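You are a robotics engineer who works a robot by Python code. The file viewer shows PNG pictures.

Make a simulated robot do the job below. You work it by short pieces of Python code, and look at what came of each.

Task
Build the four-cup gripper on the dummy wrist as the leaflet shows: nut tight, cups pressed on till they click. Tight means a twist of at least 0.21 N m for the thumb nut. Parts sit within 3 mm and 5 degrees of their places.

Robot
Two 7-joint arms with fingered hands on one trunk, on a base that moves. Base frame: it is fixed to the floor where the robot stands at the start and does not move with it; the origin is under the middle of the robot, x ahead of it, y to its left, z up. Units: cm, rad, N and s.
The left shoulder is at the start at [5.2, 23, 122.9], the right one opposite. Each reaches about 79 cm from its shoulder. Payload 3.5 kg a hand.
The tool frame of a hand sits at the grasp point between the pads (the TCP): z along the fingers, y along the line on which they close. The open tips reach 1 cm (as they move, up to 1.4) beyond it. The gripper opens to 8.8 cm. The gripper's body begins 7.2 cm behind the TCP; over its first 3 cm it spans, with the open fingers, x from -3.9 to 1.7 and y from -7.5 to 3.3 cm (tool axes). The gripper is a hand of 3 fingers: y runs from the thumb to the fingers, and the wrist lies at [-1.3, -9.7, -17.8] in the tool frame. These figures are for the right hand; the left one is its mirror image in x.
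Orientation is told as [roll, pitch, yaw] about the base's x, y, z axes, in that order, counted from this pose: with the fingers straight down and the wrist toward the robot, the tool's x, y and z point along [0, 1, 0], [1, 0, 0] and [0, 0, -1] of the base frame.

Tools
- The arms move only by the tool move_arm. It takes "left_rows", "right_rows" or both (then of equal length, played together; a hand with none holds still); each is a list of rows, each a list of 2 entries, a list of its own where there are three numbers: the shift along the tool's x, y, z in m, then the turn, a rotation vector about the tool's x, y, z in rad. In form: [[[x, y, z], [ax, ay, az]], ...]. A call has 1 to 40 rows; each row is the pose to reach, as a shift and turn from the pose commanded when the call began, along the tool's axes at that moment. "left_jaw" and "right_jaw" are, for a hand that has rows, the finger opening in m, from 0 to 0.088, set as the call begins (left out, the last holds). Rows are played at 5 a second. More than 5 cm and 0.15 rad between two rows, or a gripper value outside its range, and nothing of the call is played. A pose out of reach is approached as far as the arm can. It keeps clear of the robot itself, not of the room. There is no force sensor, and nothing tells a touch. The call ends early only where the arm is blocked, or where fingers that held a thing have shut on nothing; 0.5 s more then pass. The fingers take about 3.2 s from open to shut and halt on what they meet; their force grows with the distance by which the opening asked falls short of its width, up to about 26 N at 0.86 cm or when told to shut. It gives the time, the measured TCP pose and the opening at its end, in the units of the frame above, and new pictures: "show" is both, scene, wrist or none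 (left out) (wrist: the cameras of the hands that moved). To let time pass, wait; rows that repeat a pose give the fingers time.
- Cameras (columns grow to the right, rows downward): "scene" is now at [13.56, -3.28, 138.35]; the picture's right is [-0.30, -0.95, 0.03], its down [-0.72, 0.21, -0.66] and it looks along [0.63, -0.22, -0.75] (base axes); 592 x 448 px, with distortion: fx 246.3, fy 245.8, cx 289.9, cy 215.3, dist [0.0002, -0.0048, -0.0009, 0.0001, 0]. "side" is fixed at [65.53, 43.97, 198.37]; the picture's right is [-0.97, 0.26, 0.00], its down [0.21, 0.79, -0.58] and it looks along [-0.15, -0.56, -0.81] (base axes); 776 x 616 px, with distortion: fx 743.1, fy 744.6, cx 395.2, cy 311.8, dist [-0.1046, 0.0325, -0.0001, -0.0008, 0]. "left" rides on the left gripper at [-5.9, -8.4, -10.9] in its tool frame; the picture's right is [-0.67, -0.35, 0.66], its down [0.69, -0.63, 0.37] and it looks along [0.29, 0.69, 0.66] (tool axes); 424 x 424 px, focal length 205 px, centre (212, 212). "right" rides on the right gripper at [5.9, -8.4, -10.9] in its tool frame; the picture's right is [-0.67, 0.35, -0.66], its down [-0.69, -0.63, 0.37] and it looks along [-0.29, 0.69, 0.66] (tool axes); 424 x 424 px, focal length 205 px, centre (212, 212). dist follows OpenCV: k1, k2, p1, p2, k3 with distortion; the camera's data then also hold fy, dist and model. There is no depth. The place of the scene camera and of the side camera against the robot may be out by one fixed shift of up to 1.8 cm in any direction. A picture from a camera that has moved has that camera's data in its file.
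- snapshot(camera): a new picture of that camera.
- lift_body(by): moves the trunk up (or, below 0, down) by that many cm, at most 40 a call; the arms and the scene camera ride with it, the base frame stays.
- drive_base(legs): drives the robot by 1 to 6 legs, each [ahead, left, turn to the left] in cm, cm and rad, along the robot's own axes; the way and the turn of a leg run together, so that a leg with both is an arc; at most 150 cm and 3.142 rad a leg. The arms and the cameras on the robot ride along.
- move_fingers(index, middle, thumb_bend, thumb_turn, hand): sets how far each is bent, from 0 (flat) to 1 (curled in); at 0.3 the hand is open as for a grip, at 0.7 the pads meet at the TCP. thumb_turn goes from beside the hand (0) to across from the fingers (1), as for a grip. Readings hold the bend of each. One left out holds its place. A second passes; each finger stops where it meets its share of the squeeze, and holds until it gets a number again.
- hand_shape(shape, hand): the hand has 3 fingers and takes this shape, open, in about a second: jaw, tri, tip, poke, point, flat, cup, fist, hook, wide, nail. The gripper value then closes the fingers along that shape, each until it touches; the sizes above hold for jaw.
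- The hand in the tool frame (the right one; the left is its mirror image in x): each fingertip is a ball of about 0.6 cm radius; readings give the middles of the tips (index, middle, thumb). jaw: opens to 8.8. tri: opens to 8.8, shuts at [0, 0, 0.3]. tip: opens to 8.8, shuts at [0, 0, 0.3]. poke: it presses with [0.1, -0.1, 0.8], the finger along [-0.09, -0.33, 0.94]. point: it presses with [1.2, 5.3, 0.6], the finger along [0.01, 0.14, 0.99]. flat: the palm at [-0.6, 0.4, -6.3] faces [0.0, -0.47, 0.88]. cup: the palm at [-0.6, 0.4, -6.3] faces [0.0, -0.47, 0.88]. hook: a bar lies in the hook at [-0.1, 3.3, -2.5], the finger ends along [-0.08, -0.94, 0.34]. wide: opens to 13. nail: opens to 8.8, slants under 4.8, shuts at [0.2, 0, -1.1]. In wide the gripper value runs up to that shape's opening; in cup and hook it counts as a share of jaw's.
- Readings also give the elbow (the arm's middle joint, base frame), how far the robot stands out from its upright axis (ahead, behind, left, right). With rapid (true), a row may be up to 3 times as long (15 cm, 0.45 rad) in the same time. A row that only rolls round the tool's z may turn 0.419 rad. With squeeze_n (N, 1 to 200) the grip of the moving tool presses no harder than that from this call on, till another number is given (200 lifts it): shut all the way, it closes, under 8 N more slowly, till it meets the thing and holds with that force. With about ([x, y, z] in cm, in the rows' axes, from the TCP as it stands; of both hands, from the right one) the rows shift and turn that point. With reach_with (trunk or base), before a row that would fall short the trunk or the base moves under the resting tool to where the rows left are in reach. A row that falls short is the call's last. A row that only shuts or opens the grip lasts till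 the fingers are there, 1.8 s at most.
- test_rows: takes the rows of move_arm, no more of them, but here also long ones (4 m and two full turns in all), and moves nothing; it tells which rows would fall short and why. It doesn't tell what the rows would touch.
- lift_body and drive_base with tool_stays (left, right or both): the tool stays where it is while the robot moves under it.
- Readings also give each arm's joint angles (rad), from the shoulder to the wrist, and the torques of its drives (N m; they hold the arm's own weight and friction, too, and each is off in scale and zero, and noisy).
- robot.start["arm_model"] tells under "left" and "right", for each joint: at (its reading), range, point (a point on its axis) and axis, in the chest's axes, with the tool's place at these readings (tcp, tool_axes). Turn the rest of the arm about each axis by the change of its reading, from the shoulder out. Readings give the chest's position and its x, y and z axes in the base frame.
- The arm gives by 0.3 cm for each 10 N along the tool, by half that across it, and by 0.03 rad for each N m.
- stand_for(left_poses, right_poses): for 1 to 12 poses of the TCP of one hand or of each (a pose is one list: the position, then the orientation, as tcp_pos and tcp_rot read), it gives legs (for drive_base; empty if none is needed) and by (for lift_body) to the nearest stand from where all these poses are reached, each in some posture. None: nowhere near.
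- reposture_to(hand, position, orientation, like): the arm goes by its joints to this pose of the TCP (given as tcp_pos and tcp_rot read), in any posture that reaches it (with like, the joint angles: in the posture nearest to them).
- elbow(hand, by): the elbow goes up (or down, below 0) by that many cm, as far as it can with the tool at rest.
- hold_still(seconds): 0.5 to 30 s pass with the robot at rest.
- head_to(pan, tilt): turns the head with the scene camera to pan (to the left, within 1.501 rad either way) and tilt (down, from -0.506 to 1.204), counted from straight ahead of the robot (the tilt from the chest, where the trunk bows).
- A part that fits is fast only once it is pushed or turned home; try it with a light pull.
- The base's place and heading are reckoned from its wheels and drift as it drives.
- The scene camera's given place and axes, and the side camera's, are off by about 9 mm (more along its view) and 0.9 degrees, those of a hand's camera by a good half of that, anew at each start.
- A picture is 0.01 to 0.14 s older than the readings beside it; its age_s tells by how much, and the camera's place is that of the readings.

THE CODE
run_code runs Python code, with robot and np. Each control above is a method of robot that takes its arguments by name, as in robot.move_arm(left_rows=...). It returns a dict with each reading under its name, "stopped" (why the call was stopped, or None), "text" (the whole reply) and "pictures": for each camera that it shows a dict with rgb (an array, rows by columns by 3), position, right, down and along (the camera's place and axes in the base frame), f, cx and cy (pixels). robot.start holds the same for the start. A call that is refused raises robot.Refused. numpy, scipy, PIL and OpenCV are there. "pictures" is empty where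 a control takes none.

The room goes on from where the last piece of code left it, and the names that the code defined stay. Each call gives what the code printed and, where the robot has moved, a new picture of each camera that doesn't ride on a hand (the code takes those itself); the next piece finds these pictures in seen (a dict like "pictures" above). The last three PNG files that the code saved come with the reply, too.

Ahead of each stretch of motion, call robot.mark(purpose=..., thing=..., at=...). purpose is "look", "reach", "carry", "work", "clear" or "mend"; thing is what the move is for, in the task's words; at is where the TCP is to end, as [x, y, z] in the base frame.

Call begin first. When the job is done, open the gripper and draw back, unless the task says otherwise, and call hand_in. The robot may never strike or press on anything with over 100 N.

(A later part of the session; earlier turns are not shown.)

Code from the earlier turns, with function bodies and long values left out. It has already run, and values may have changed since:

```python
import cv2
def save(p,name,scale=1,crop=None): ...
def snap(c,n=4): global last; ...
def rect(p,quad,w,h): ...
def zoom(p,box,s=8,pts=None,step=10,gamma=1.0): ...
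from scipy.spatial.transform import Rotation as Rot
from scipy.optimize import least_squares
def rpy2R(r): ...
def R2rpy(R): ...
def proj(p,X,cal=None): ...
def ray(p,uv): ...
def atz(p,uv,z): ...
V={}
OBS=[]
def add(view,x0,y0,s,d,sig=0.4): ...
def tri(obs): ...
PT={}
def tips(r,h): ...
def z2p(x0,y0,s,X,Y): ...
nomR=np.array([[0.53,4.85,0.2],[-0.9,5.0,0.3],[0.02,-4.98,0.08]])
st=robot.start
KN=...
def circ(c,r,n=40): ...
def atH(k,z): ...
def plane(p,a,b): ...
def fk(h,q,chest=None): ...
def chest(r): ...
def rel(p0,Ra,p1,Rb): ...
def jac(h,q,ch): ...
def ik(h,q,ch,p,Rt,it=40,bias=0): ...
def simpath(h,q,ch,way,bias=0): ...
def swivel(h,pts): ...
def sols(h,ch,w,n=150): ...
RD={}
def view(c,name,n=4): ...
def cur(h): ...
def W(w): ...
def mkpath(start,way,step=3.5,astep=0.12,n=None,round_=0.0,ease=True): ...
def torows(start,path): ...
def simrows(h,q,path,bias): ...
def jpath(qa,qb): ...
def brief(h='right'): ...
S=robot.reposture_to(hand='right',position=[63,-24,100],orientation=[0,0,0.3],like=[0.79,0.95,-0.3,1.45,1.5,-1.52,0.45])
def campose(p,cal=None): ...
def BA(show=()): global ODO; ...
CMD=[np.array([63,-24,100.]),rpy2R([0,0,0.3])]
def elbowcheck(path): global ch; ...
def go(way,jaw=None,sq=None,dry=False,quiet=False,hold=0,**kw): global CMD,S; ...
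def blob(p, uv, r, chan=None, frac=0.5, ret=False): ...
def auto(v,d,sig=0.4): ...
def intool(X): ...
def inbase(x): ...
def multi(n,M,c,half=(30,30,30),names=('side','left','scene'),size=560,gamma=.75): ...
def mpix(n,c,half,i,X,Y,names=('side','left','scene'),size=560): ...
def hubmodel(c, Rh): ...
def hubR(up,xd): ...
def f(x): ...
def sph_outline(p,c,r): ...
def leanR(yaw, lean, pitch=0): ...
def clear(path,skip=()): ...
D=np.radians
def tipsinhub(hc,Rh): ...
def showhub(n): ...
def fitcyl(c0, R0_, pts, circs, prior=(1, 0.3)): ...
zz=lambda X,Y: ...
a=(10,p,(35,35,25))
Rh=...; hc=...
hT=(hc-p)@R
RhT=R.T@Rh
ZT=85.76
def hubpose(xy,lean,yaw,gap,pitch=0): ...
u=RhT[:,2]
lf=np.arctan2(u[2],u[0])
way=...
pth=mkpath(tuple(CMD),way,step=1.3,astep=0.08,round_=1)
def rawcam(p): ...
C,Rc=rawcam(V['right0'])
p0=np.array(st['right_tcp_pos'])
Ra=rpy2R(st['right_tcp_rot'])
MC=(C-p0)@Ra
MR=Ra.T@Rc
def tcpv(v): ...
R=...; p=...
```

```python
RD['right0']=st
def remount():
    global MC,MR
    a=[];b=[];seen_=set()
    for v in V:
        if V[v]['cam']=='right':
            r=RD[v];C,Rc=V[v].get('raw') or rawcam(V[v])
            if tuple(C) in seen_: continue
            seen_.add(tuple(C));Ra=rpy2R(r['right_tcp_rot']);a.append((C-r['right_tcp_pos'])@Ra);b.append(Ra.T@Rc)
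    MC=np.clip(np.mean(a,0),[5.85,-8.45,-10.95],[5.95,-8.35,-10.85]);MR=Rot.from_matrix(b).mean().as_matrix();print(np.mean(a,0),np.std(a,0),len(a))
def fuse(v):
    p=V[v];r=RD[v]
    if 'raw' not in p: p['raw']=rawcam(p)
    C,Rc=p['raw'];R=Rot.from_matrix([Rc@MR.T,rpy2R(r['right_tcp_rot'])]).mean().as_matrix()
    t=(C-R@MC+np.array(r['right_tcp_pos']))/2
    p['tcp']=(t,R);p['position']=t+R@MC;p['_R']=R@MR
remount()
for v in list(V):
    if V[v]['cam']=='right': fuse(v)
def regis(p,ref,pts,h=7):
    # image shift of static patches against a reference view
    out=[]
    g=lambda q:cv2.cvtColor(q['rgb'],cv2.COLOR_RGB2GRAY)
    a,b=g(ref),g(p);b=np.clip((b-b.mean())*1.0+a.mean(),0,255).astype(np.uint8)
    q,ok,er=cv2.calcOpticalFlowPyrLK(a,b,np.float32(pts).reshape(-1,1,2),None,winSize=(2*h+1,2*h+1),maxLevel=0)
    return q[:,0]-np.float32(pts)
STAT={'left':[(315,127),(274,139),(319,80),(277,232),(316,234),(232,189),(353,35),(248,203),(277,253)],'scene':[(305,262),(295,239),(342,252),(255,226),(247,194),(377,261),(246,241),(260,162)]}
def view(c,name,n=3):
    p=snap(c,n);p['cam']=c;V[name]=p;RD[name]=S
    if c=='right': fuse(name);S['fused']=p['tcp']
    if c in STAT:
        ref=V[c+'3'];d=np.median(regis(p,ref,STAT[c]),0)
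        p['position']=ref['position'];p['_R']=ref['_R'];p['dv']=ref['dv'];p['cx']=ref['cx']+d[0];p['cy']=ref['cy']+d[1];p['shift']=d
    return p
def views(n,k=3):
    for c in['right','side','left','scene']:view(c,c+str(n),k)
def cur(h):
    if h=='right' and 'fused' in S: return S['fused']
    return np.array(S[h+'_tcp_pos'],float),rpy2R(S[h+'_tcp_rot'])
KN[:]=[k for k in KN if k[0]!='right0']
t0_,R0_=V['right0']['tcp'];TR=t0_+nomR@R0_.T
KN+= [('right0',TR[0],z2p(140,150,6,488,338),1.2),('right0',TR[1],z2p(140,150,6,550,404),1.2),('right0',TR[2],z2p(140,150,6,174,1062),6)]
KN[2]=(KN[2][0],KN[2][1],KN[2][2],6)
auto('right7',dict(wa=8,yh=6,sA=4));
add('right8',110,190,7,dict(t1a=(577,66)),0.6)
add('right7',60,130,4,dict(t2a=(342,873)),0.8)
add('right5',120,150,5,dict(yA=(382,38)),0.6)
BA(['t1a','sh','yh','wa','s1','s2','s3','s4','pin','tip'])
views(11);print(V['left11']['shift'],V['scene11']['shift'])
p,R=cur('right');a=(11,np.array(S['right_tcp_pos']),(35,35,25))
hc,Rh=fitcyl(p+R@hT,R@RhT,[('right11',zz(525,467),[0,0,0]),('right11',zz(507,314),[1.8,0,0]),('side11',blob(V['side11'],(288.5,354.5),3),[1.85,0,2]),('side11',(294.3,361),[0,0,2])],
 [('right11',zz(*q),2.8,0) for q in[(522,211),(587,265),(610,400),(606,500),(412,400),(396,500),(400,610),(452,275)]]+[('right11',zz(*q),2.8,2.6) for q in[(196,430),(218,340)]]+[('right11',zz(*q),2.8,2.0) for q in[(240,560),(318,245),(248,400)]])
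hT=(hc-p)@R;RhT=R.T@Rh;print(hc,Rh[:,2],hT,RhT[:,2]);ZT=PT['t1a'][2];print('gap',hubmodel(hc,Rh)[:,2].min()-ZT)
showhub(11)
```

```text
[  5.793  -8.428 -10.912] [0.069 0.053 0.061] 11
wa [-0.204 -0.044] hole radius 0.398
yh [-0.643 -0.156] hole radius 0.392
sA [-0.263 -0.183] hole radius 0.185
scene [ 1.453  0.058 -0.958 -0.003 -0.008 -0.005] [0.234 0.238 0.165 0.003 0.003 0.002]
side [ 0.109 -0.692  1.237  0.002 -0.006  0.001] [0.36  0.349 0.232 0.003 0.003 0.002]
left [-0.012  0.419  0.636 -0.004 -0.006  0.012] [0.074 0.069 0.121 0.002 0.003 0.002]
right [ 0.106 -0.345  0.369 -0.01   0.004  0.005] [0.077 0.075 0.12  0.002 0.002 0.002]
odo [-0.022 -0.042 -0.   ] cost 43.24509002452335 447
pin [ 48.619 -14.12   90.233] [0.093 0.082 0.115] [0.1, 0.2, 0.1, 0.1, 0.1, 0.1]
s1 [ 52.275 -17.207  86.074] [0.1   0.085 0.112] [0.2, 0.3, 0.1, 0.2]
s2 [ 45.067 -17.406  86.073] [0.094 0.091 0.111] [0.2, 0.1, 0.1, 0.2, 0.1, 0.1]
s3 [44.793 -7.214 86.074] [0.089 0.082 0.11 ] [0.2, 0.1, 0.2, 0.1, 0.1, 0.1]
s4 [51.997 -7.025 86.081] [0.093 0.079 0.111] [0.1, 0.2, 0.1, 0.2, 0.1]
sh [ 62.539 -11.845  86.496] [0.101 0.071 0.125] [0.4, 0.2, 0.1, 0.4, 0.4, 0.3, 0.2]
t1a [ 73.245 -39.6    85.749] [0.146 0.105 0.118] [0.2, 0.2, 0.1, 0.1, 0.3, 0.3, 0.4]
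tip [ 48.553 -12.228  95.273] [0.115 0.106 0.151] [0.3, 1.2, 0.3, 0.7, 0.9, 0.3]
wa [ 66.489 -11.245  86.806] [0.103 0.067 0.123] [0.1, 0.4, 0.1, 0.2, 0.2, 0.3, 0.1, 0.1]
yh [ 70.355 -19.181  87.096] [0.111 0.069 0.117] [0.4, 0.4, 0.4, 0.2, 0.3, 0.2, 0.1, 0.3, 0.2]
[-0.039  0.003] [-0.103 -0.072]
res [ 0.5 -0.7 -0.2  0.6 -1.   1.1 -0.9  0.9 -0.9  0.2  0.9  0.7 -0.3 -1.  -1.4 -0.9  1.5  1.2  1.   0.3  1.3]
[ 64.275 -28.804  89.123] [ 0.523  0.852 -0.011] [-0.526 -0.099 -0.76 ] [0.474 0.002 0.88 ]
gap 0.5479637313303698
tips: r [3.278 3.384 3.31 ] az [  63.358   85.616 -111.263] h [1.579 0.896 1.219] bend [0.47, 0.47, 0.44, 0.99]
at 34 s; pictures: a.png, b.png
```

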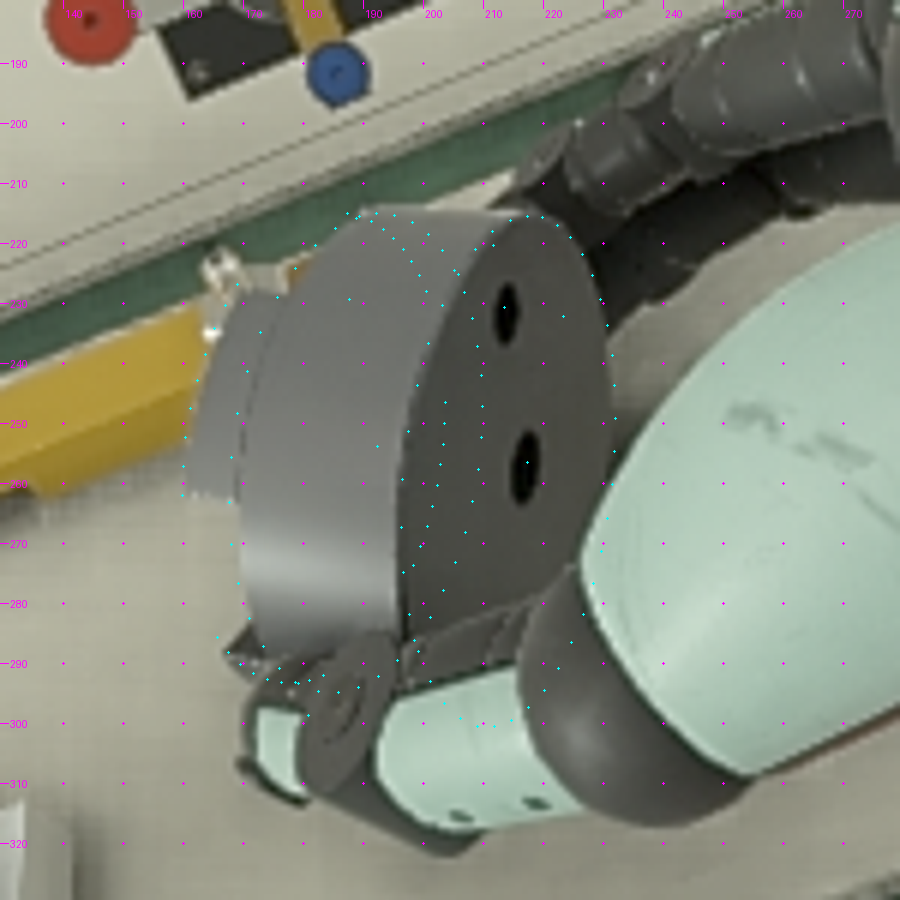

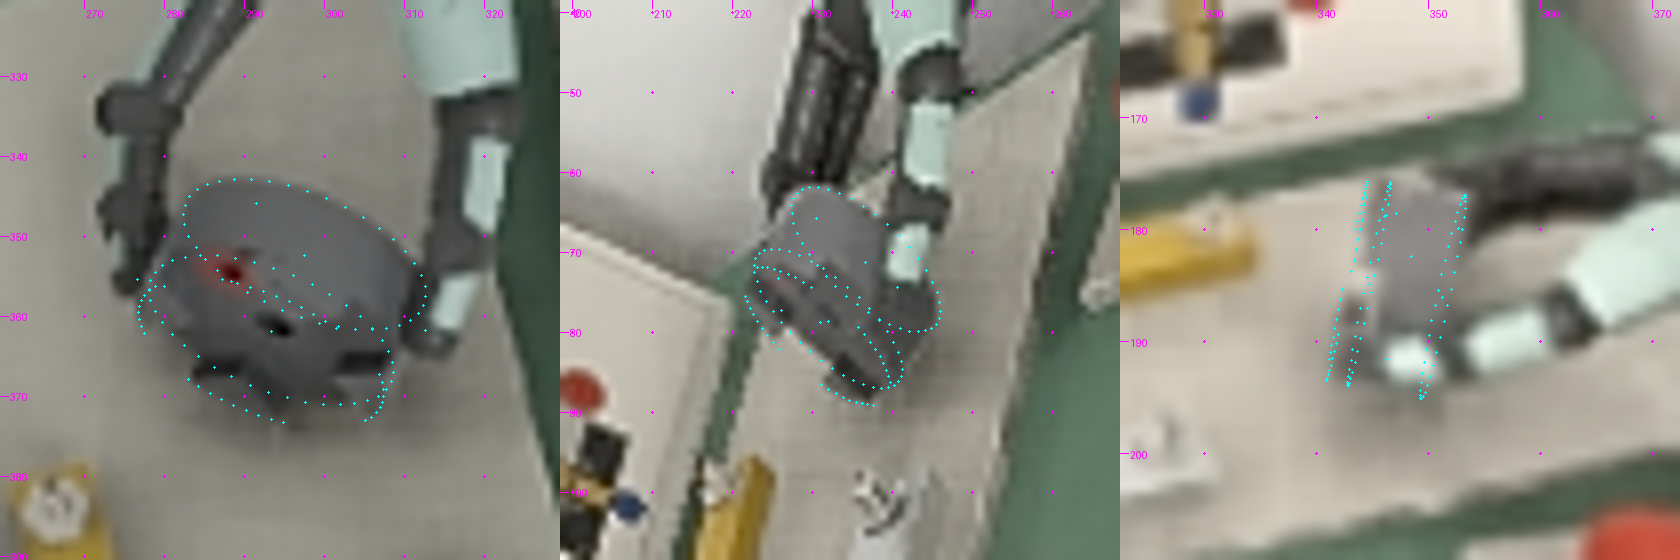

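```python
robot.mark(purpose="mend",thing="hub",at=list(CMD[0]-[0,0,.62]))
go([(CMD[0]-[0,0,.62],CMD[1])],n=3,quiet=True)
go([tuple(CMD)],jaw=7.2)
views(12)
p,R=cur('right');hc=hc-[0,0,0.62];hT=(hc-p)@R;RhT=R.T@Rh
showhub(12)
```

```text
err [-0.138 -0.067  0.079] [-0.002 -0.001  0.   ] 5.46 [8.17, 8.53, 2.83, 2.79, -0.23, -0.28, -0.14]
stopped None | t 35.9 pos [64.8, -28.03, 88.51] rot [1.064, 0.117, -0.55] open 7.34 tips [[0.5, 4.21, 0.41], [-1.06, 4.11, 0.28], [-0.06, -4.16, 0.25]]
  q [0.426, 0.63, 0.127, 1.168, 1.546, -0.876, 0.696] tau [10.05, 10.01, 4.1, 4.07, 0.13, 0.33, 0.0] elbow [20.73, -29.94, 98.15] chest [3.77, 10.98, 120.04] out [65.6, 25.1, 45.7, 54.4]
  !! right joints allow a turn about the tool's z of: [1.571, -0.873]
  err [-0.188 -0.077 -0.071] [-0.004 -0.001  0.   ] 7.34 
tips: r [4.257 4.28  4.123] az [  65.713   83.416 -112.776] h [1.541 0.684 1.117] bend [0.37, 0.38, 0.36, 0.98]
at 36 s; pictures: scene, side, a.png, b.png
```

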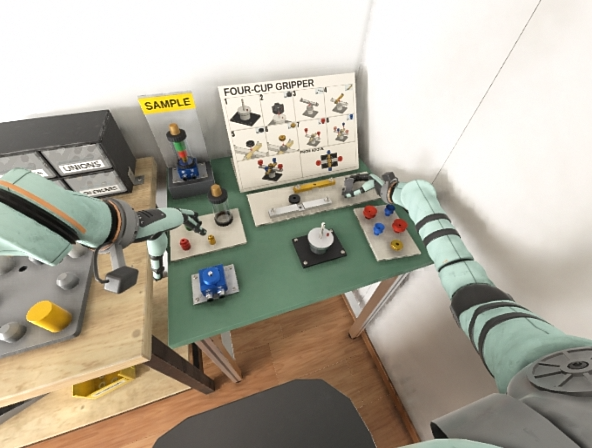

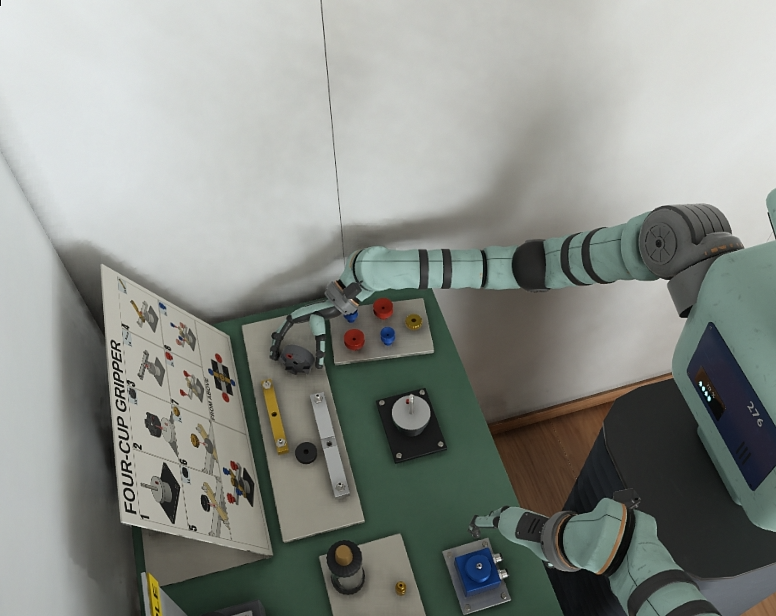

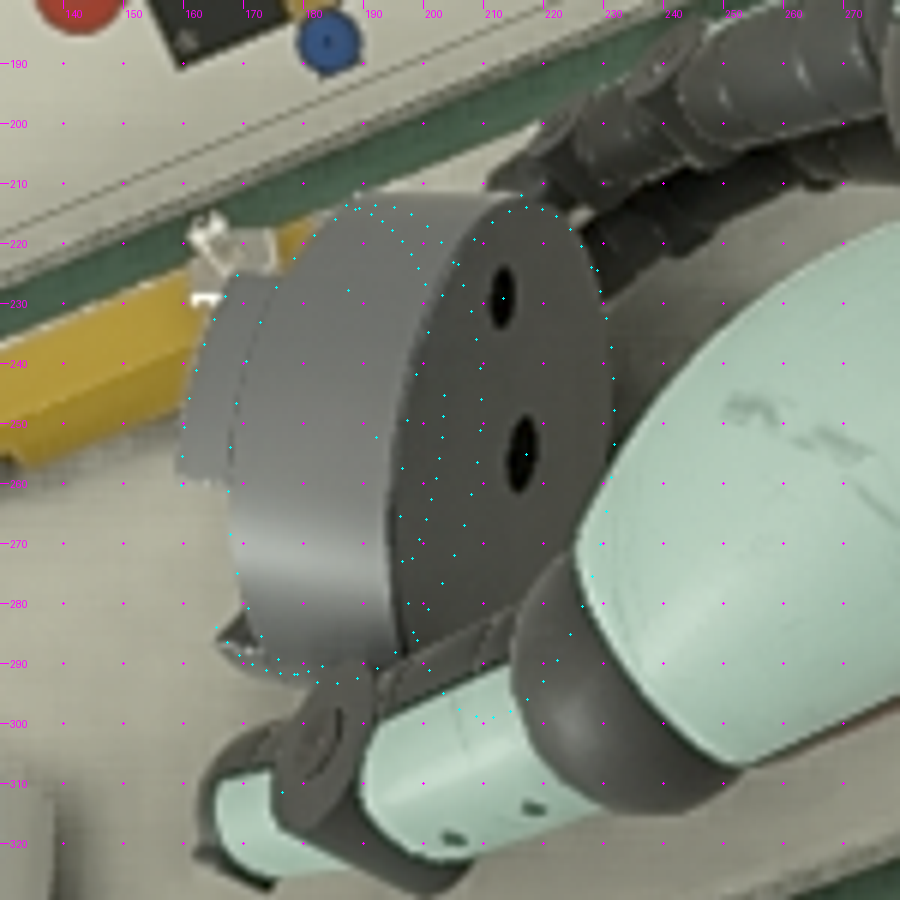

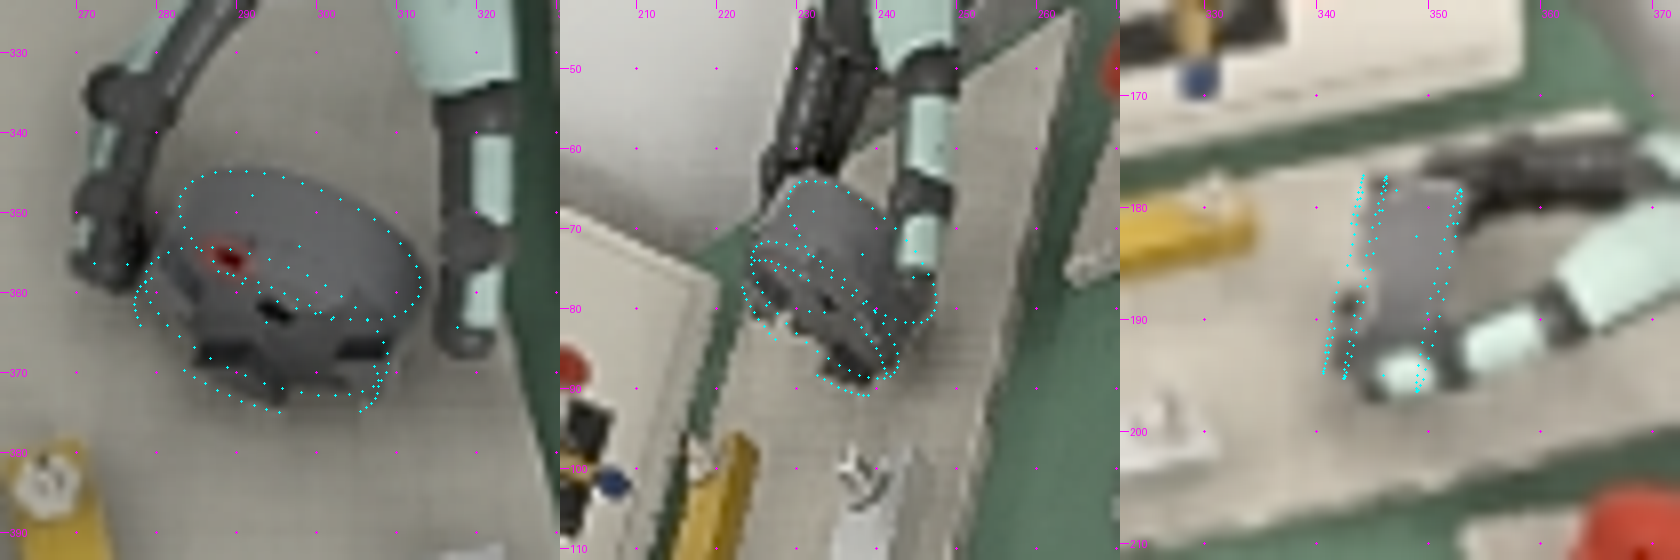

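```python
hc=hc+[0.04,0.0,0.1];mid=hc+Rh[:,2]*1.08
def around(mid,lean,yaw,pitch=0,off=(-0.15,-0.05,0.35)):
    R=leanR(yaw,lean,pitch);return mid-R@np.array(off),R
bias=np.array([0.13,0.07,0.03])
way=[around(mid+bias,lf+t*(-D(52)-lf),-0.55,0.12*(1-t)) for t in(.25,.5,.75,1)]
pth=mkpath(tuple(CMD),way,astep=0.115);clear(pth);go(way,dry=True,astep=0.115)
```

```text
{'wall': (2.9, 2), 'tray': (1.8, 10), 'R1': (2.4, 6), 'B2': (2.7, 3), 'sA': (1.8, 11), 'yA': (1.2, 9)}
elbow y min -31.6 (worst -37.5) wrist y -36.8 elbow z 98.8 swivel end 62 err 0.000 q [ 1.14  0.39 -0.79  0.54  0.53 -1.84  1.24]
22 every row is in reach
at 36 s; pictures: scene, side
```

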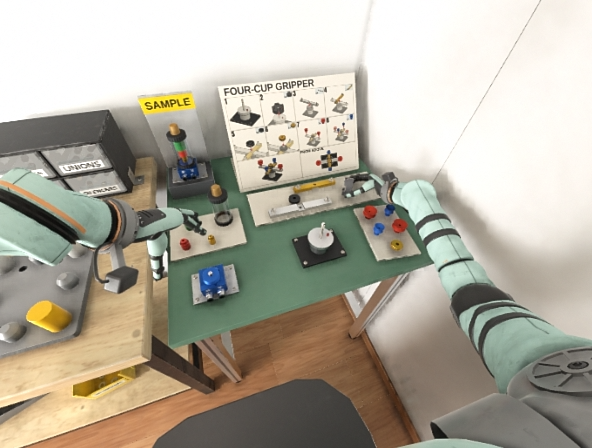

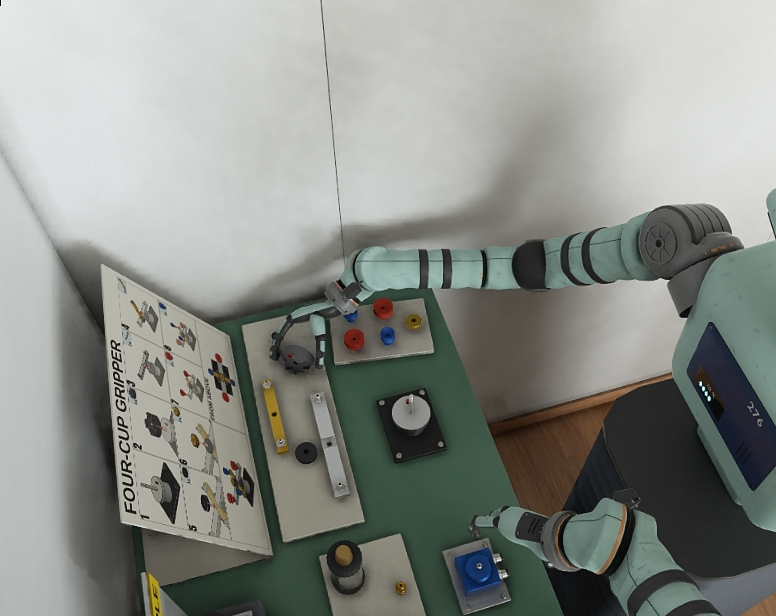

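```python
robot.mark(purpose="mend",thing="hub",at=list(way[-1][0]))
go(way,astep=0.115)
views(13)
p,R=cur('right');hT=(hc-p)@R;RhT=R.T@Rh
showhub(13)
```

```text
stopped None | t 41.3 pos [65.13, -27.53, 88.51] rot [-0.907, 0.002, -0.546] open 7.42 tips [[0.5, 4.21, 0.41], [-1.0, 4.23, 0.32], [-0.06, -4.16, 0.25]]
  q [1.1, 0.412, -0.749, 0.632, 0.52, -1.899, 1.248] tau [15.3, 6.55, 3.48, 2.46, -0.63, -0.37, 0.05] elbow [36.24, -17.06, 107.56] chest [3.79, 11.15, 120.08] out [67.7, 25.1, 45.9, 42.6]
  !! right joints allow a turn about the tool's z of: [0.175, -1.047]
  err [-0.115 -0.004 -0.208] [0.002 0.001 0.004] 7.42 
tips: r [4.299 4.292 4.135] az [  72.393   55.963 -119.861] h [1.525 0.658 1.261] bend [0.37, 0.37, 0.36, 0.98]
at 41 s; pictures: scene, side, a.png, b.png
```

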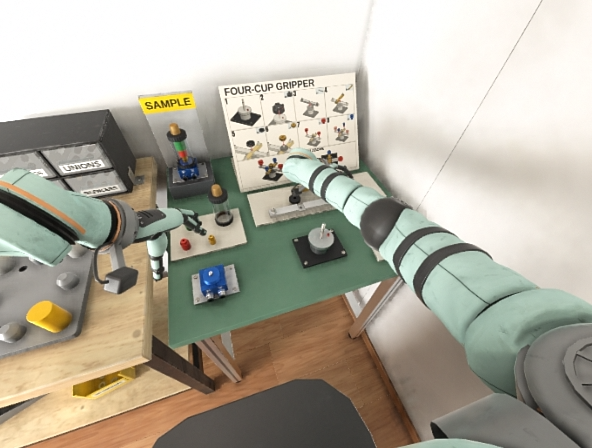

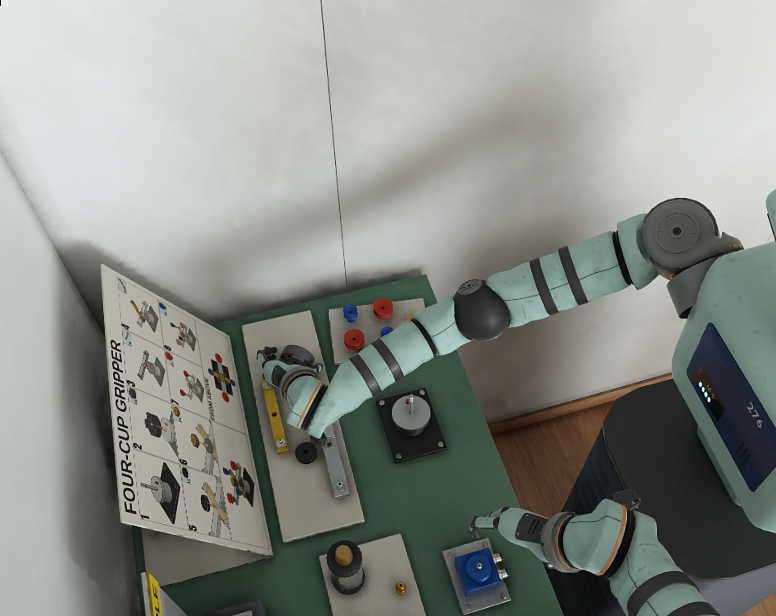

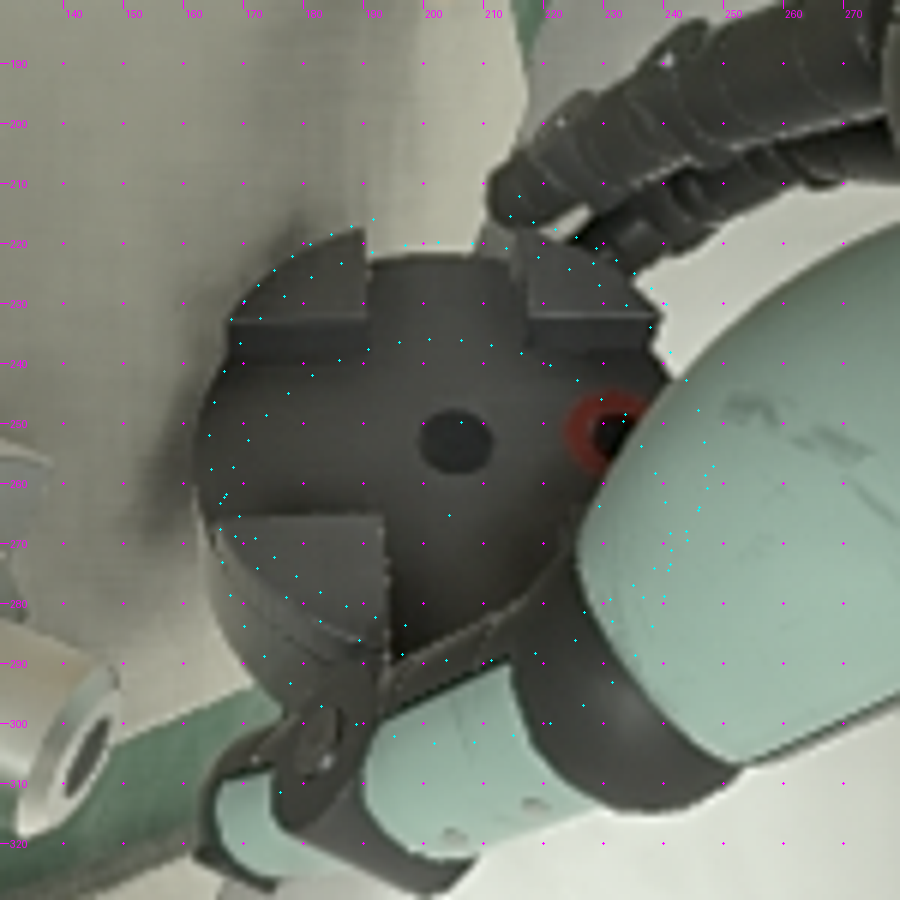

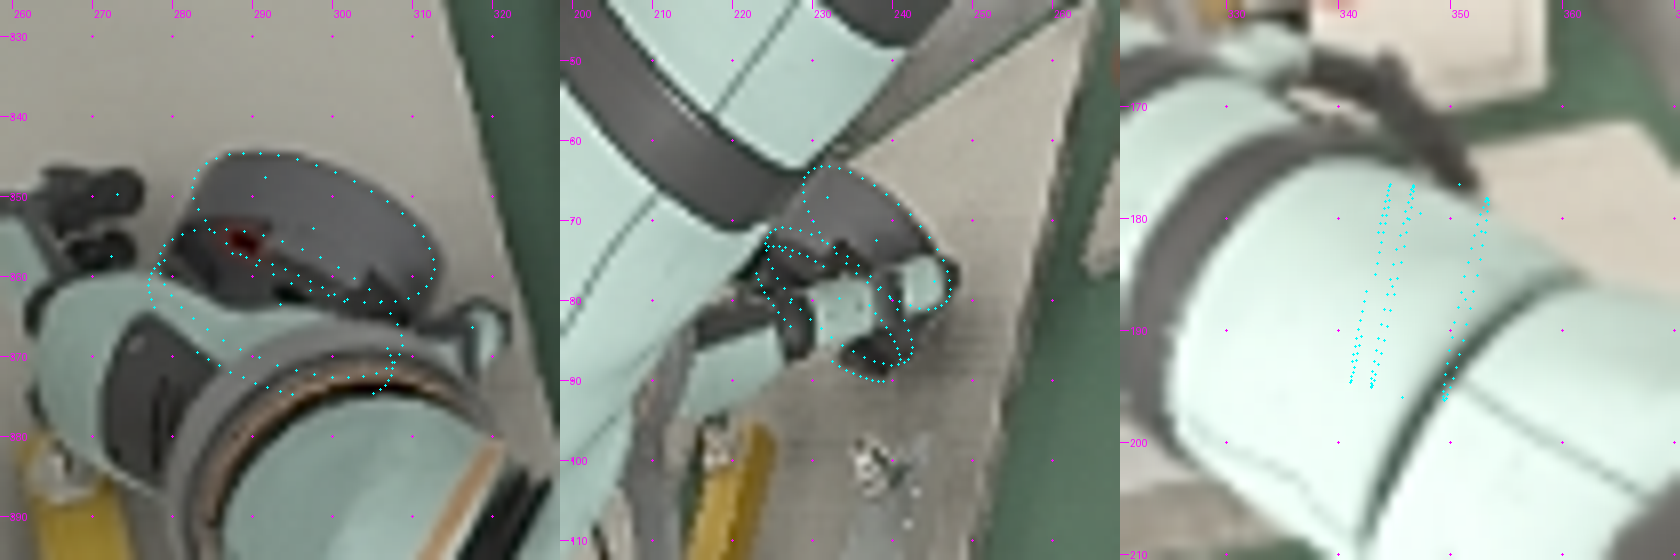

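```python
robot.mark(purpose="mend",thing="hub",at=list(CMD[0]+[0,0,.6]))
go([(CMD[0]+[0,0,.12]+0.08*Rh[:,2],CMD[1])],jaw=4.6,sq=7,n=1,hold=7)
tipsinhub(hc,Rh)
p,R=cur('right');hT=(hc-p)@R;RhT=R.T@Rh
if 5.0<S['right_opening']<5.75:
    go([(CMD[0]+[0,0,.55],CMD[1])],n=3)
views(14);showhub(14)
```

```text
stopped None | t 43.0 pos [65.19, -27.42, 88.77] rot [-0.907, 0.002, -0.548] open 5.64 tips [[0.56, 3.21, 0.36], [-1.0, 3.07, 0.36], [-0.01, -3.34, 0.36]]
  q [1.101, 0.408, -0.747, 0.63, 0.52, -1.902, 1.248] tau [15.59, 6.06, 3.24, 2.27, -0.64, -0.33, 0.03] elbow [36.1, -17.33, 107.65] chest [3.78, 11.13, 120.08] out [67.4, 25.1, 45.9, 42.1]
  !! right joints allow a turn about the tool's z of: [0.175, -1.047]
  err [-0.097  0.038 -0.068] [0.002 0.001 0.002] 5.64 
tips: r [3.266 3.181 3.318] az [  71.116   49.247 -117.84 ] h [1.713 0.738 1.339] bend [0.46, 0.47, 0.43, 0.99]
stopped None | t 44.0 pos [65.15, -27.57, 89.3] rot [-0.907, 0.002, -0.546] open 5.64 tips [[0.56, 3.21, 0.36], [-1.0, 3.07, 0.36], [-0.01, -3.34, 0.36]]
  q [1.101, 0.419, -0.738, 0.649, 0.525, -1.918, 1.243] tau [16.32, 6.45, 3.46, 2.26, -0.73, -0.37, -0.01] elbow [36.04, -17.64, 107.56] chest [3.79, 11.13, 120.08] out [67.5, 25.1, 45.8, 42.2]
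  !! right joints allow a turn about the tool's z of: [0.175, -1.047]
  err [-0.137 -0.112 -0.088] [0.002 0.001 0.004] 5.64 
tips: r [3.203 3.129 3.378] az [  70.9    48.61 -117.44] h [1.737 0.762 1.357] bend [0.46, 0.47, 0.43, 0.99]
at 44 s; pictures: scene, side, a.png, b.png
```

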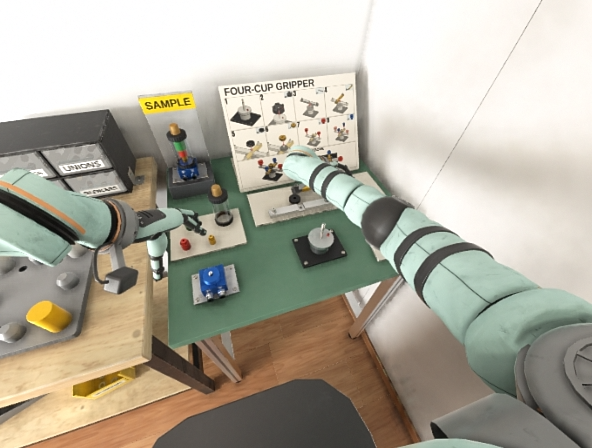

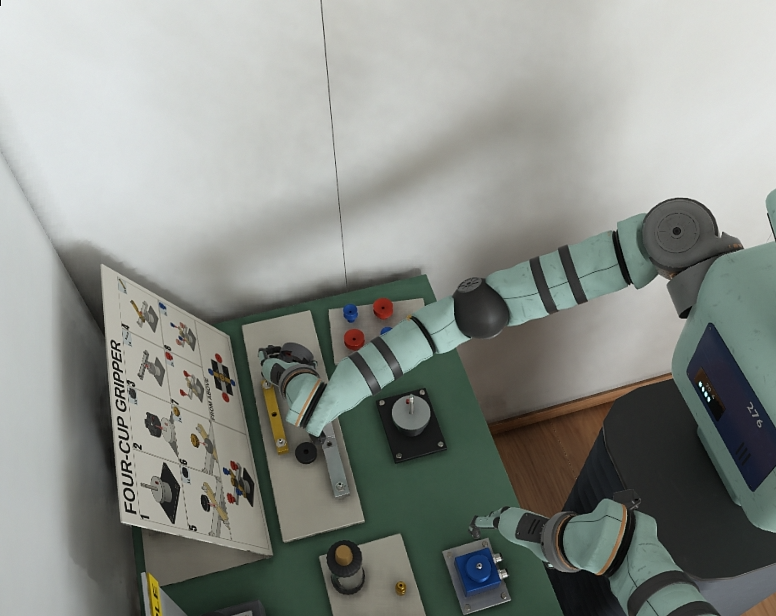

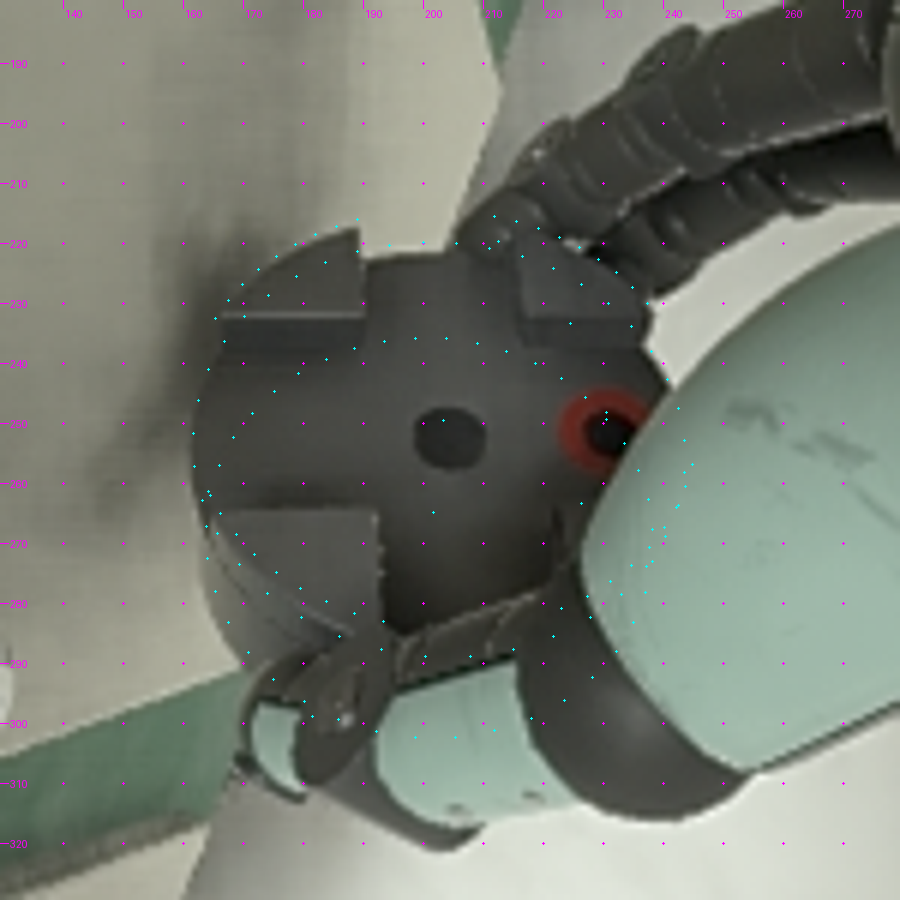

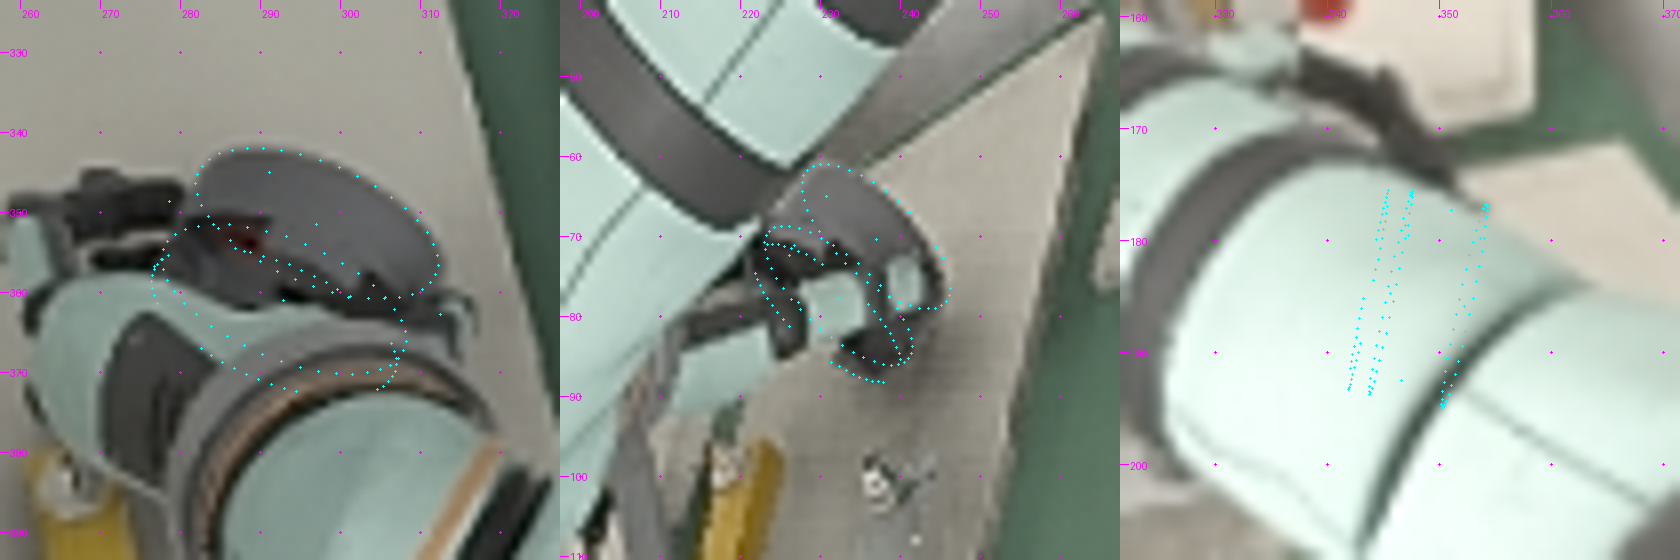

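```python
u=RhT[:,2];l2=np.arctan2(u[0],-u[2]);print(np.degrees(l2),leanR(-.5,l2)@u)
way=[hubpose((64.9+0.6*t,-27.9),-D(52)+t*(l2+D(52)),-0.55+0.07*t,0.55+0.25*t) for t in np.linspace(0,1,7)[1:]]
pth=mkpath(tuple(CMD),way,astep=0.09);clear(pth);elbowcheck(pth)
robot.mark(purpose="mend",thing="hub",at=list(way[-1][0]))
go(way,astep=0.09,round_=1)
views(15);showhub(15)
zoom(V['right15'],(155,205,250,300),11,gamma=.7).save('c.png')
```

```text
38.66553284504947 [ 0.002 -0.001  1.   ]
{'tray': (3.0, 10), 'R1': (3.4, 6), 'sA': (2.3, 11), 'yA': (1.9, 9)}
elbow y min -31.9 (worst -37.0) wrist y -34.3 elbow z 101.2 swivel end 47 err 0.000 q [ 0.5   0.75 -0.1   1.22  1.26 -0.91  0.83]
stopped None | t 49.4 pos [65.27, -28.11, 88.25] rot [0.674, 0.002, -0.483] open 5.61 tips [[0.54, 3.07, 0.42], [-0.93, 3.22, 0.3], [0.11, -3.48, 0.28]]
  q [0.494, 0.773, -0.113, 1.251, 1.246, -0.904, 0.871] tau [10.93, 9.96, 5.15, 3.51, -0.08, 0.54, 0.0] elbow [22.25, -32.47, 101.38] chest [3.76, 10.91, 120.13] out [65.7, 25.1, 45.7, 51.7]
  !! right joints allow a turn about the tool's z of: [1.571, -1.047]
  err [-0.165 -0.035  0.058] [ 0.     0.002 -0.003] 5.61 
tips: r [3.036 3.242 3.55 ] az [  71.597   49.271 -117.963] h [1.669 0.845 1.493] bend [0.46, 0.47, 0.43, 0.99]
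at 49 s; pictures: scene, side, a.png, b.png, c.png
```

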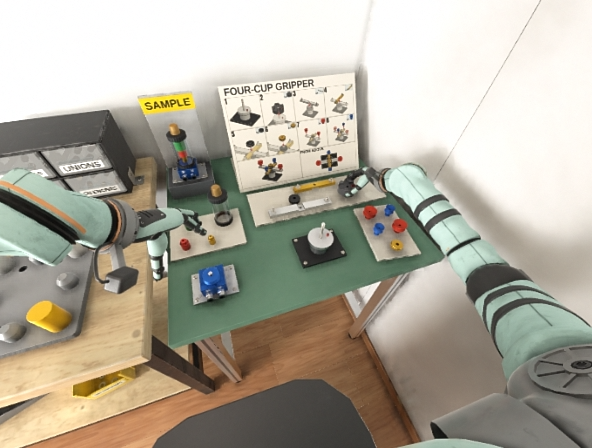

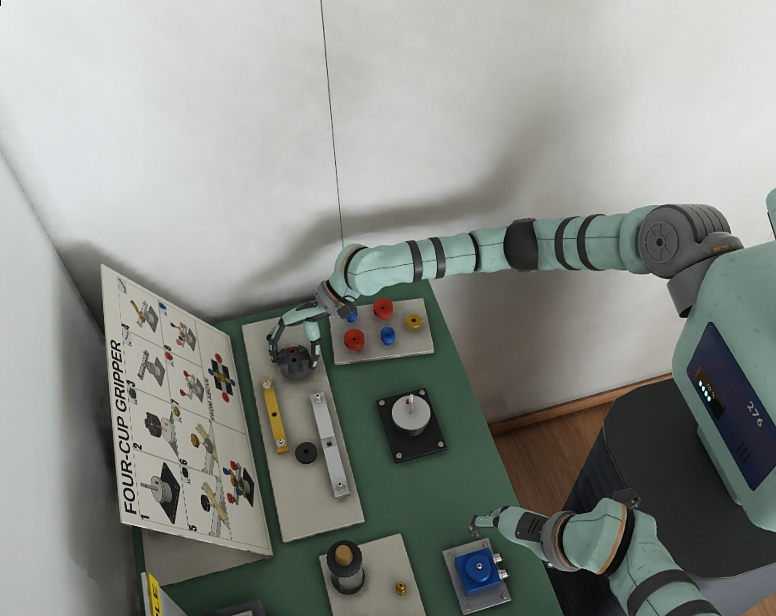

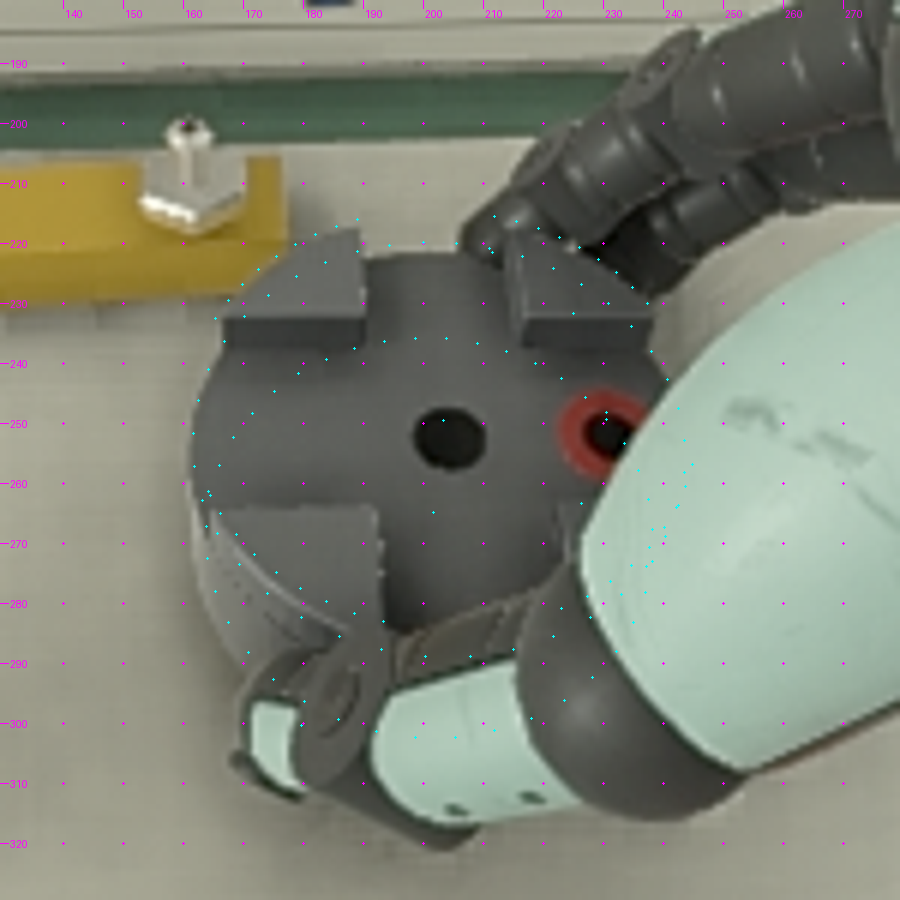

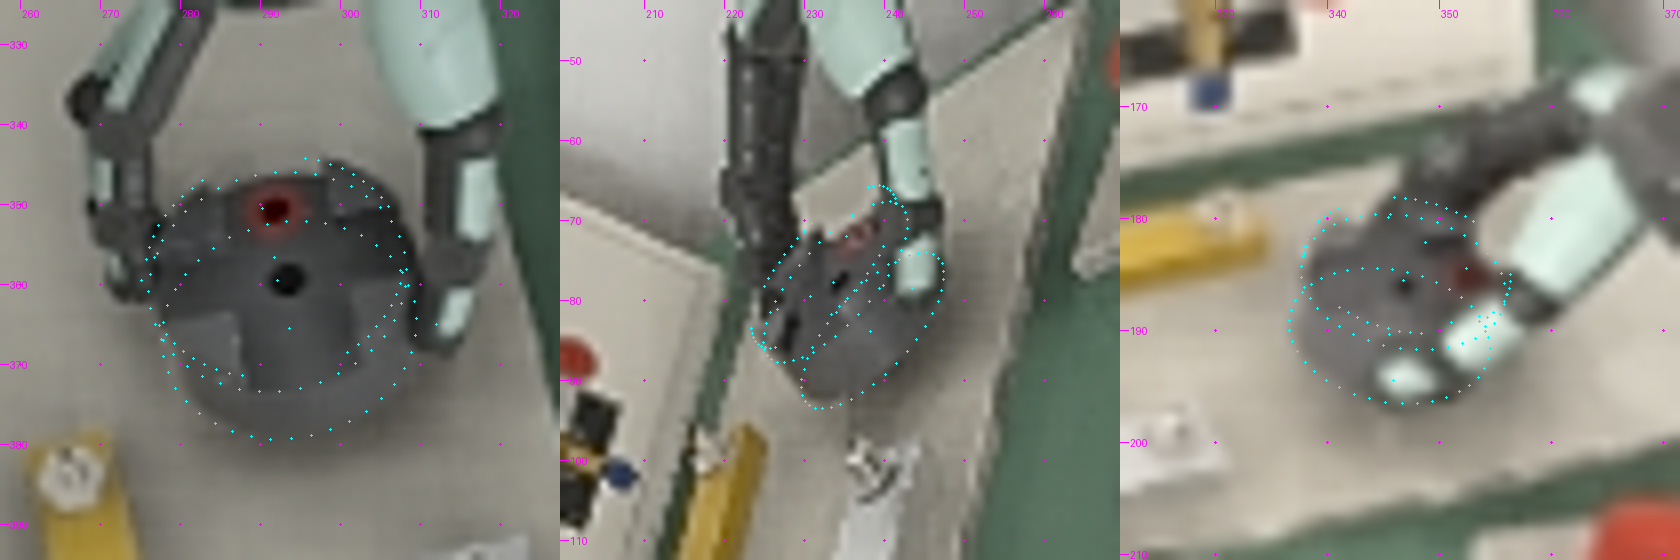

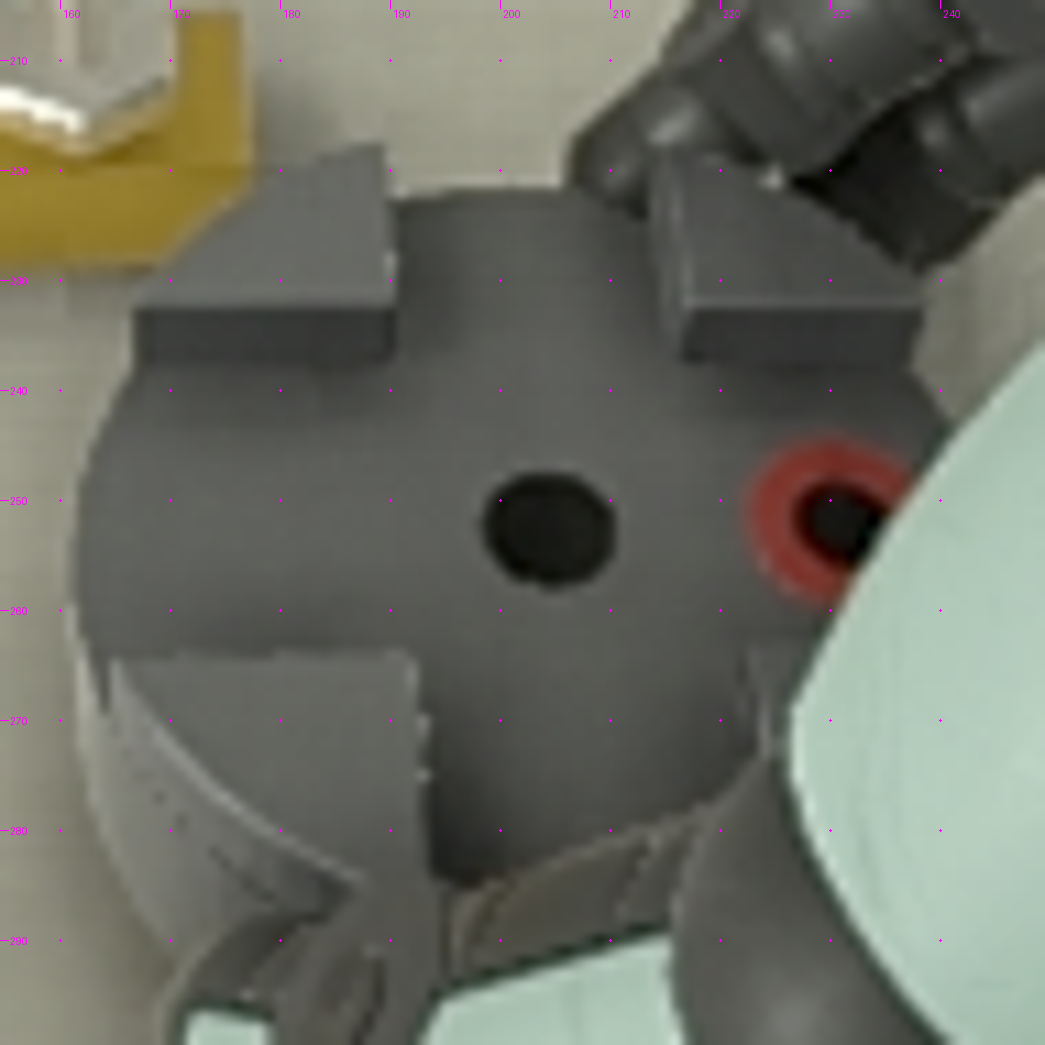

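```python
add('right15',130,180,6,dict(yA=(189,127)),0.6)
add('right13',130,180,6,dict(sA=(87,758)),1.2)
add('right11',130,180,6,dict(yA=(219,258)),0.8)
p,R=cur('right');c15=p+R@(hT+2*RhT[:,2])
for v,r in[('right15',11),('side15',4),('scene15',2),('left15',3)]:
    uv=proj(V[v],c15);b=blob(V[v],uv,r);print(v,b-uv);OBS.append((v,'h15',b,0.4))
OBS.append(('left15','s4',proj(V['left15'],PT['s4']),0.2));OBS.append(('scene15','s4',proj(V['scene15'],PT['s4']),0.2))
BA(['h15','yA','sA','s1','s3','pin','t1a'])
d=PT['hubr']-PT['hub'];R4=hubR([0,0,1],d);c4=PT['hub']-[0,0,2]
L4=[(403,207),(567,275),(599,131),(743,360),(881,412),(297,512),(483,571),(683,649)]
LM=np.array([(atz(V['right4'],z2p(115,220,10,*q),PT['hub'][2]+.6)-c4)@R4 for q in L4]);print(LM,np.linalg.norm(d))
L15=[(135,309),(396,305),(382,145),(693,307),(923,307),(113,661),(416,652),(752,647)]
z2=lambda X,Y:z2p(155,205,11,X,Y)
pts=[('right15',z2(*q),m) for q,m in zip(L15,LM)]+[('right15',z2(549,530),[0,0,2]),('right15',z2(843,524),[np.linalg.norm(d),0,2])]+[(o[0],o[2],[0,0,2]) for o in OBS if o[1]=='h15']*2
hc,Rh=fitcyl(p+R@hT,R@RhT,pts,[('right15',z2(*q),2.76,2) for q in[(480,189),(77,520),(100,420)]]+[('right15',z2(*q),2.76,0) for q in[(130,900),(95,800)]])
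hT=(hc-p)@R;RhT=R.T@Rh;print(hc,Rh[:,2],np.degrees(np.arctan2(Rh[1,0],Rh[0,0])),hT,RhT[:,2]);tipsinhub(hc,Rh)
```

```text
right15 [1.024 3.136]
side15 [ 1.276 -0.047]
scene15 [0.208 0.571]
left15 [0.834 0.033]
scene [ 1.484  0.037 -0.961 -0.004 -0.007 -0.005] [0.225 0.232 0.16  0.003 0.003 0.002]
side [ 0.183 -0.705  1.194  0.002 -0.007  0.001] [0.346 0.339 0.215 0.003 0.003 0.002]
left [-0.017  0.409  0.655 -0.003 -0.005  0.012] [0.072 0.067 0.113 0.002 0.002 0.002]
right [ 0.171 -0.31   0.429 -0.01   0.003  0.004] [0.06  0.052 0.089 0.002 0.002 0.002]
odo [-0.022 -0.084 -0.   ] cost 47.03429238454016 495
h15 [ 65.26  -28.064  88.385] [0.096 0.062 0.106] [0.1, 0.1, 0.2, 0.2]
pin [ 48.652 -14.181  90.189] [0.076 0.063 0.088] [0.1, 0.2, 0.1, 0.1, 0.1, 0.1]
s1 [ 52.313 -17.272  86.023] [0.082 0.065 0.077] [0.1, 0.3, 0.1, 0.2]
s3 [44.82  -7.27  86.023] [0.077 0.066 0.075] [0.2, 0.1, 0.2, 0.1, 0.1, 0.1]
sA [ 62.69  -20.099  88.393] [0.068 0.049 0.057] [0.1, 0.1, 0.4, 1.3, 0.2, 0.2, 0.1, 0.6]
t1a [ 73.31  -39.685  85.704] [0.109 0.075 0.08 ] [0.2, 0.2, 0.1, 0.1, 0.3, 0.3, 0.4]
yA [ 70.637 -24.913  88.302] [0.098 0.048 0.079] [0.8, 0.7, 0.9, 0.6, 0.8, 0.4, 1.1, 0.2]
[[-2.461  1.29   2.6  ]
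 [-0.89   1.323  2.6  ]
 [-0.946  2.702  2.6  ]
 [ 0.993  1.256  2.6  ]
 [ 2.58   1.333  2.6  ]
 [-2.524 -1.269  2.6  ]
 [-0.941 -1.229  2.6  ]
 [ 0.985 -1.292  2.6  ]] 1.9217208418144827
res [ 0.7 -0.7  0.1 -0.5 -0.4 -0.2 -0.5  0.2 -0.4 -0.4  0.4  0.4 -0.4 -0.  -0.1  0.6 -0.5 -0.3 -0.1 -0.  -0.5 -0.3  0.5 -0.2  0.2  0.   0.1 -0.5 -0.5
 -0.3  0.5 -0.2  0.2  0.   0.1 -0.5  1.   0.7  1.   0.2 -0.1]
[ 65.142 -27.87   86.544] [ 0.017 -0.069  0.997] -90.43840527037581 [-0.959 -0.312  1.396] [ 0.581  0.045 -0.813]
tips: r [3.272 3.457 3.33 ] az [  73.752   52.059 -120.484] h [1.83  1.081 1.401] bend [0.46, 0.47, 0.43, 0.99]
at 49 s; pictures: none, as the robot has not moved
```

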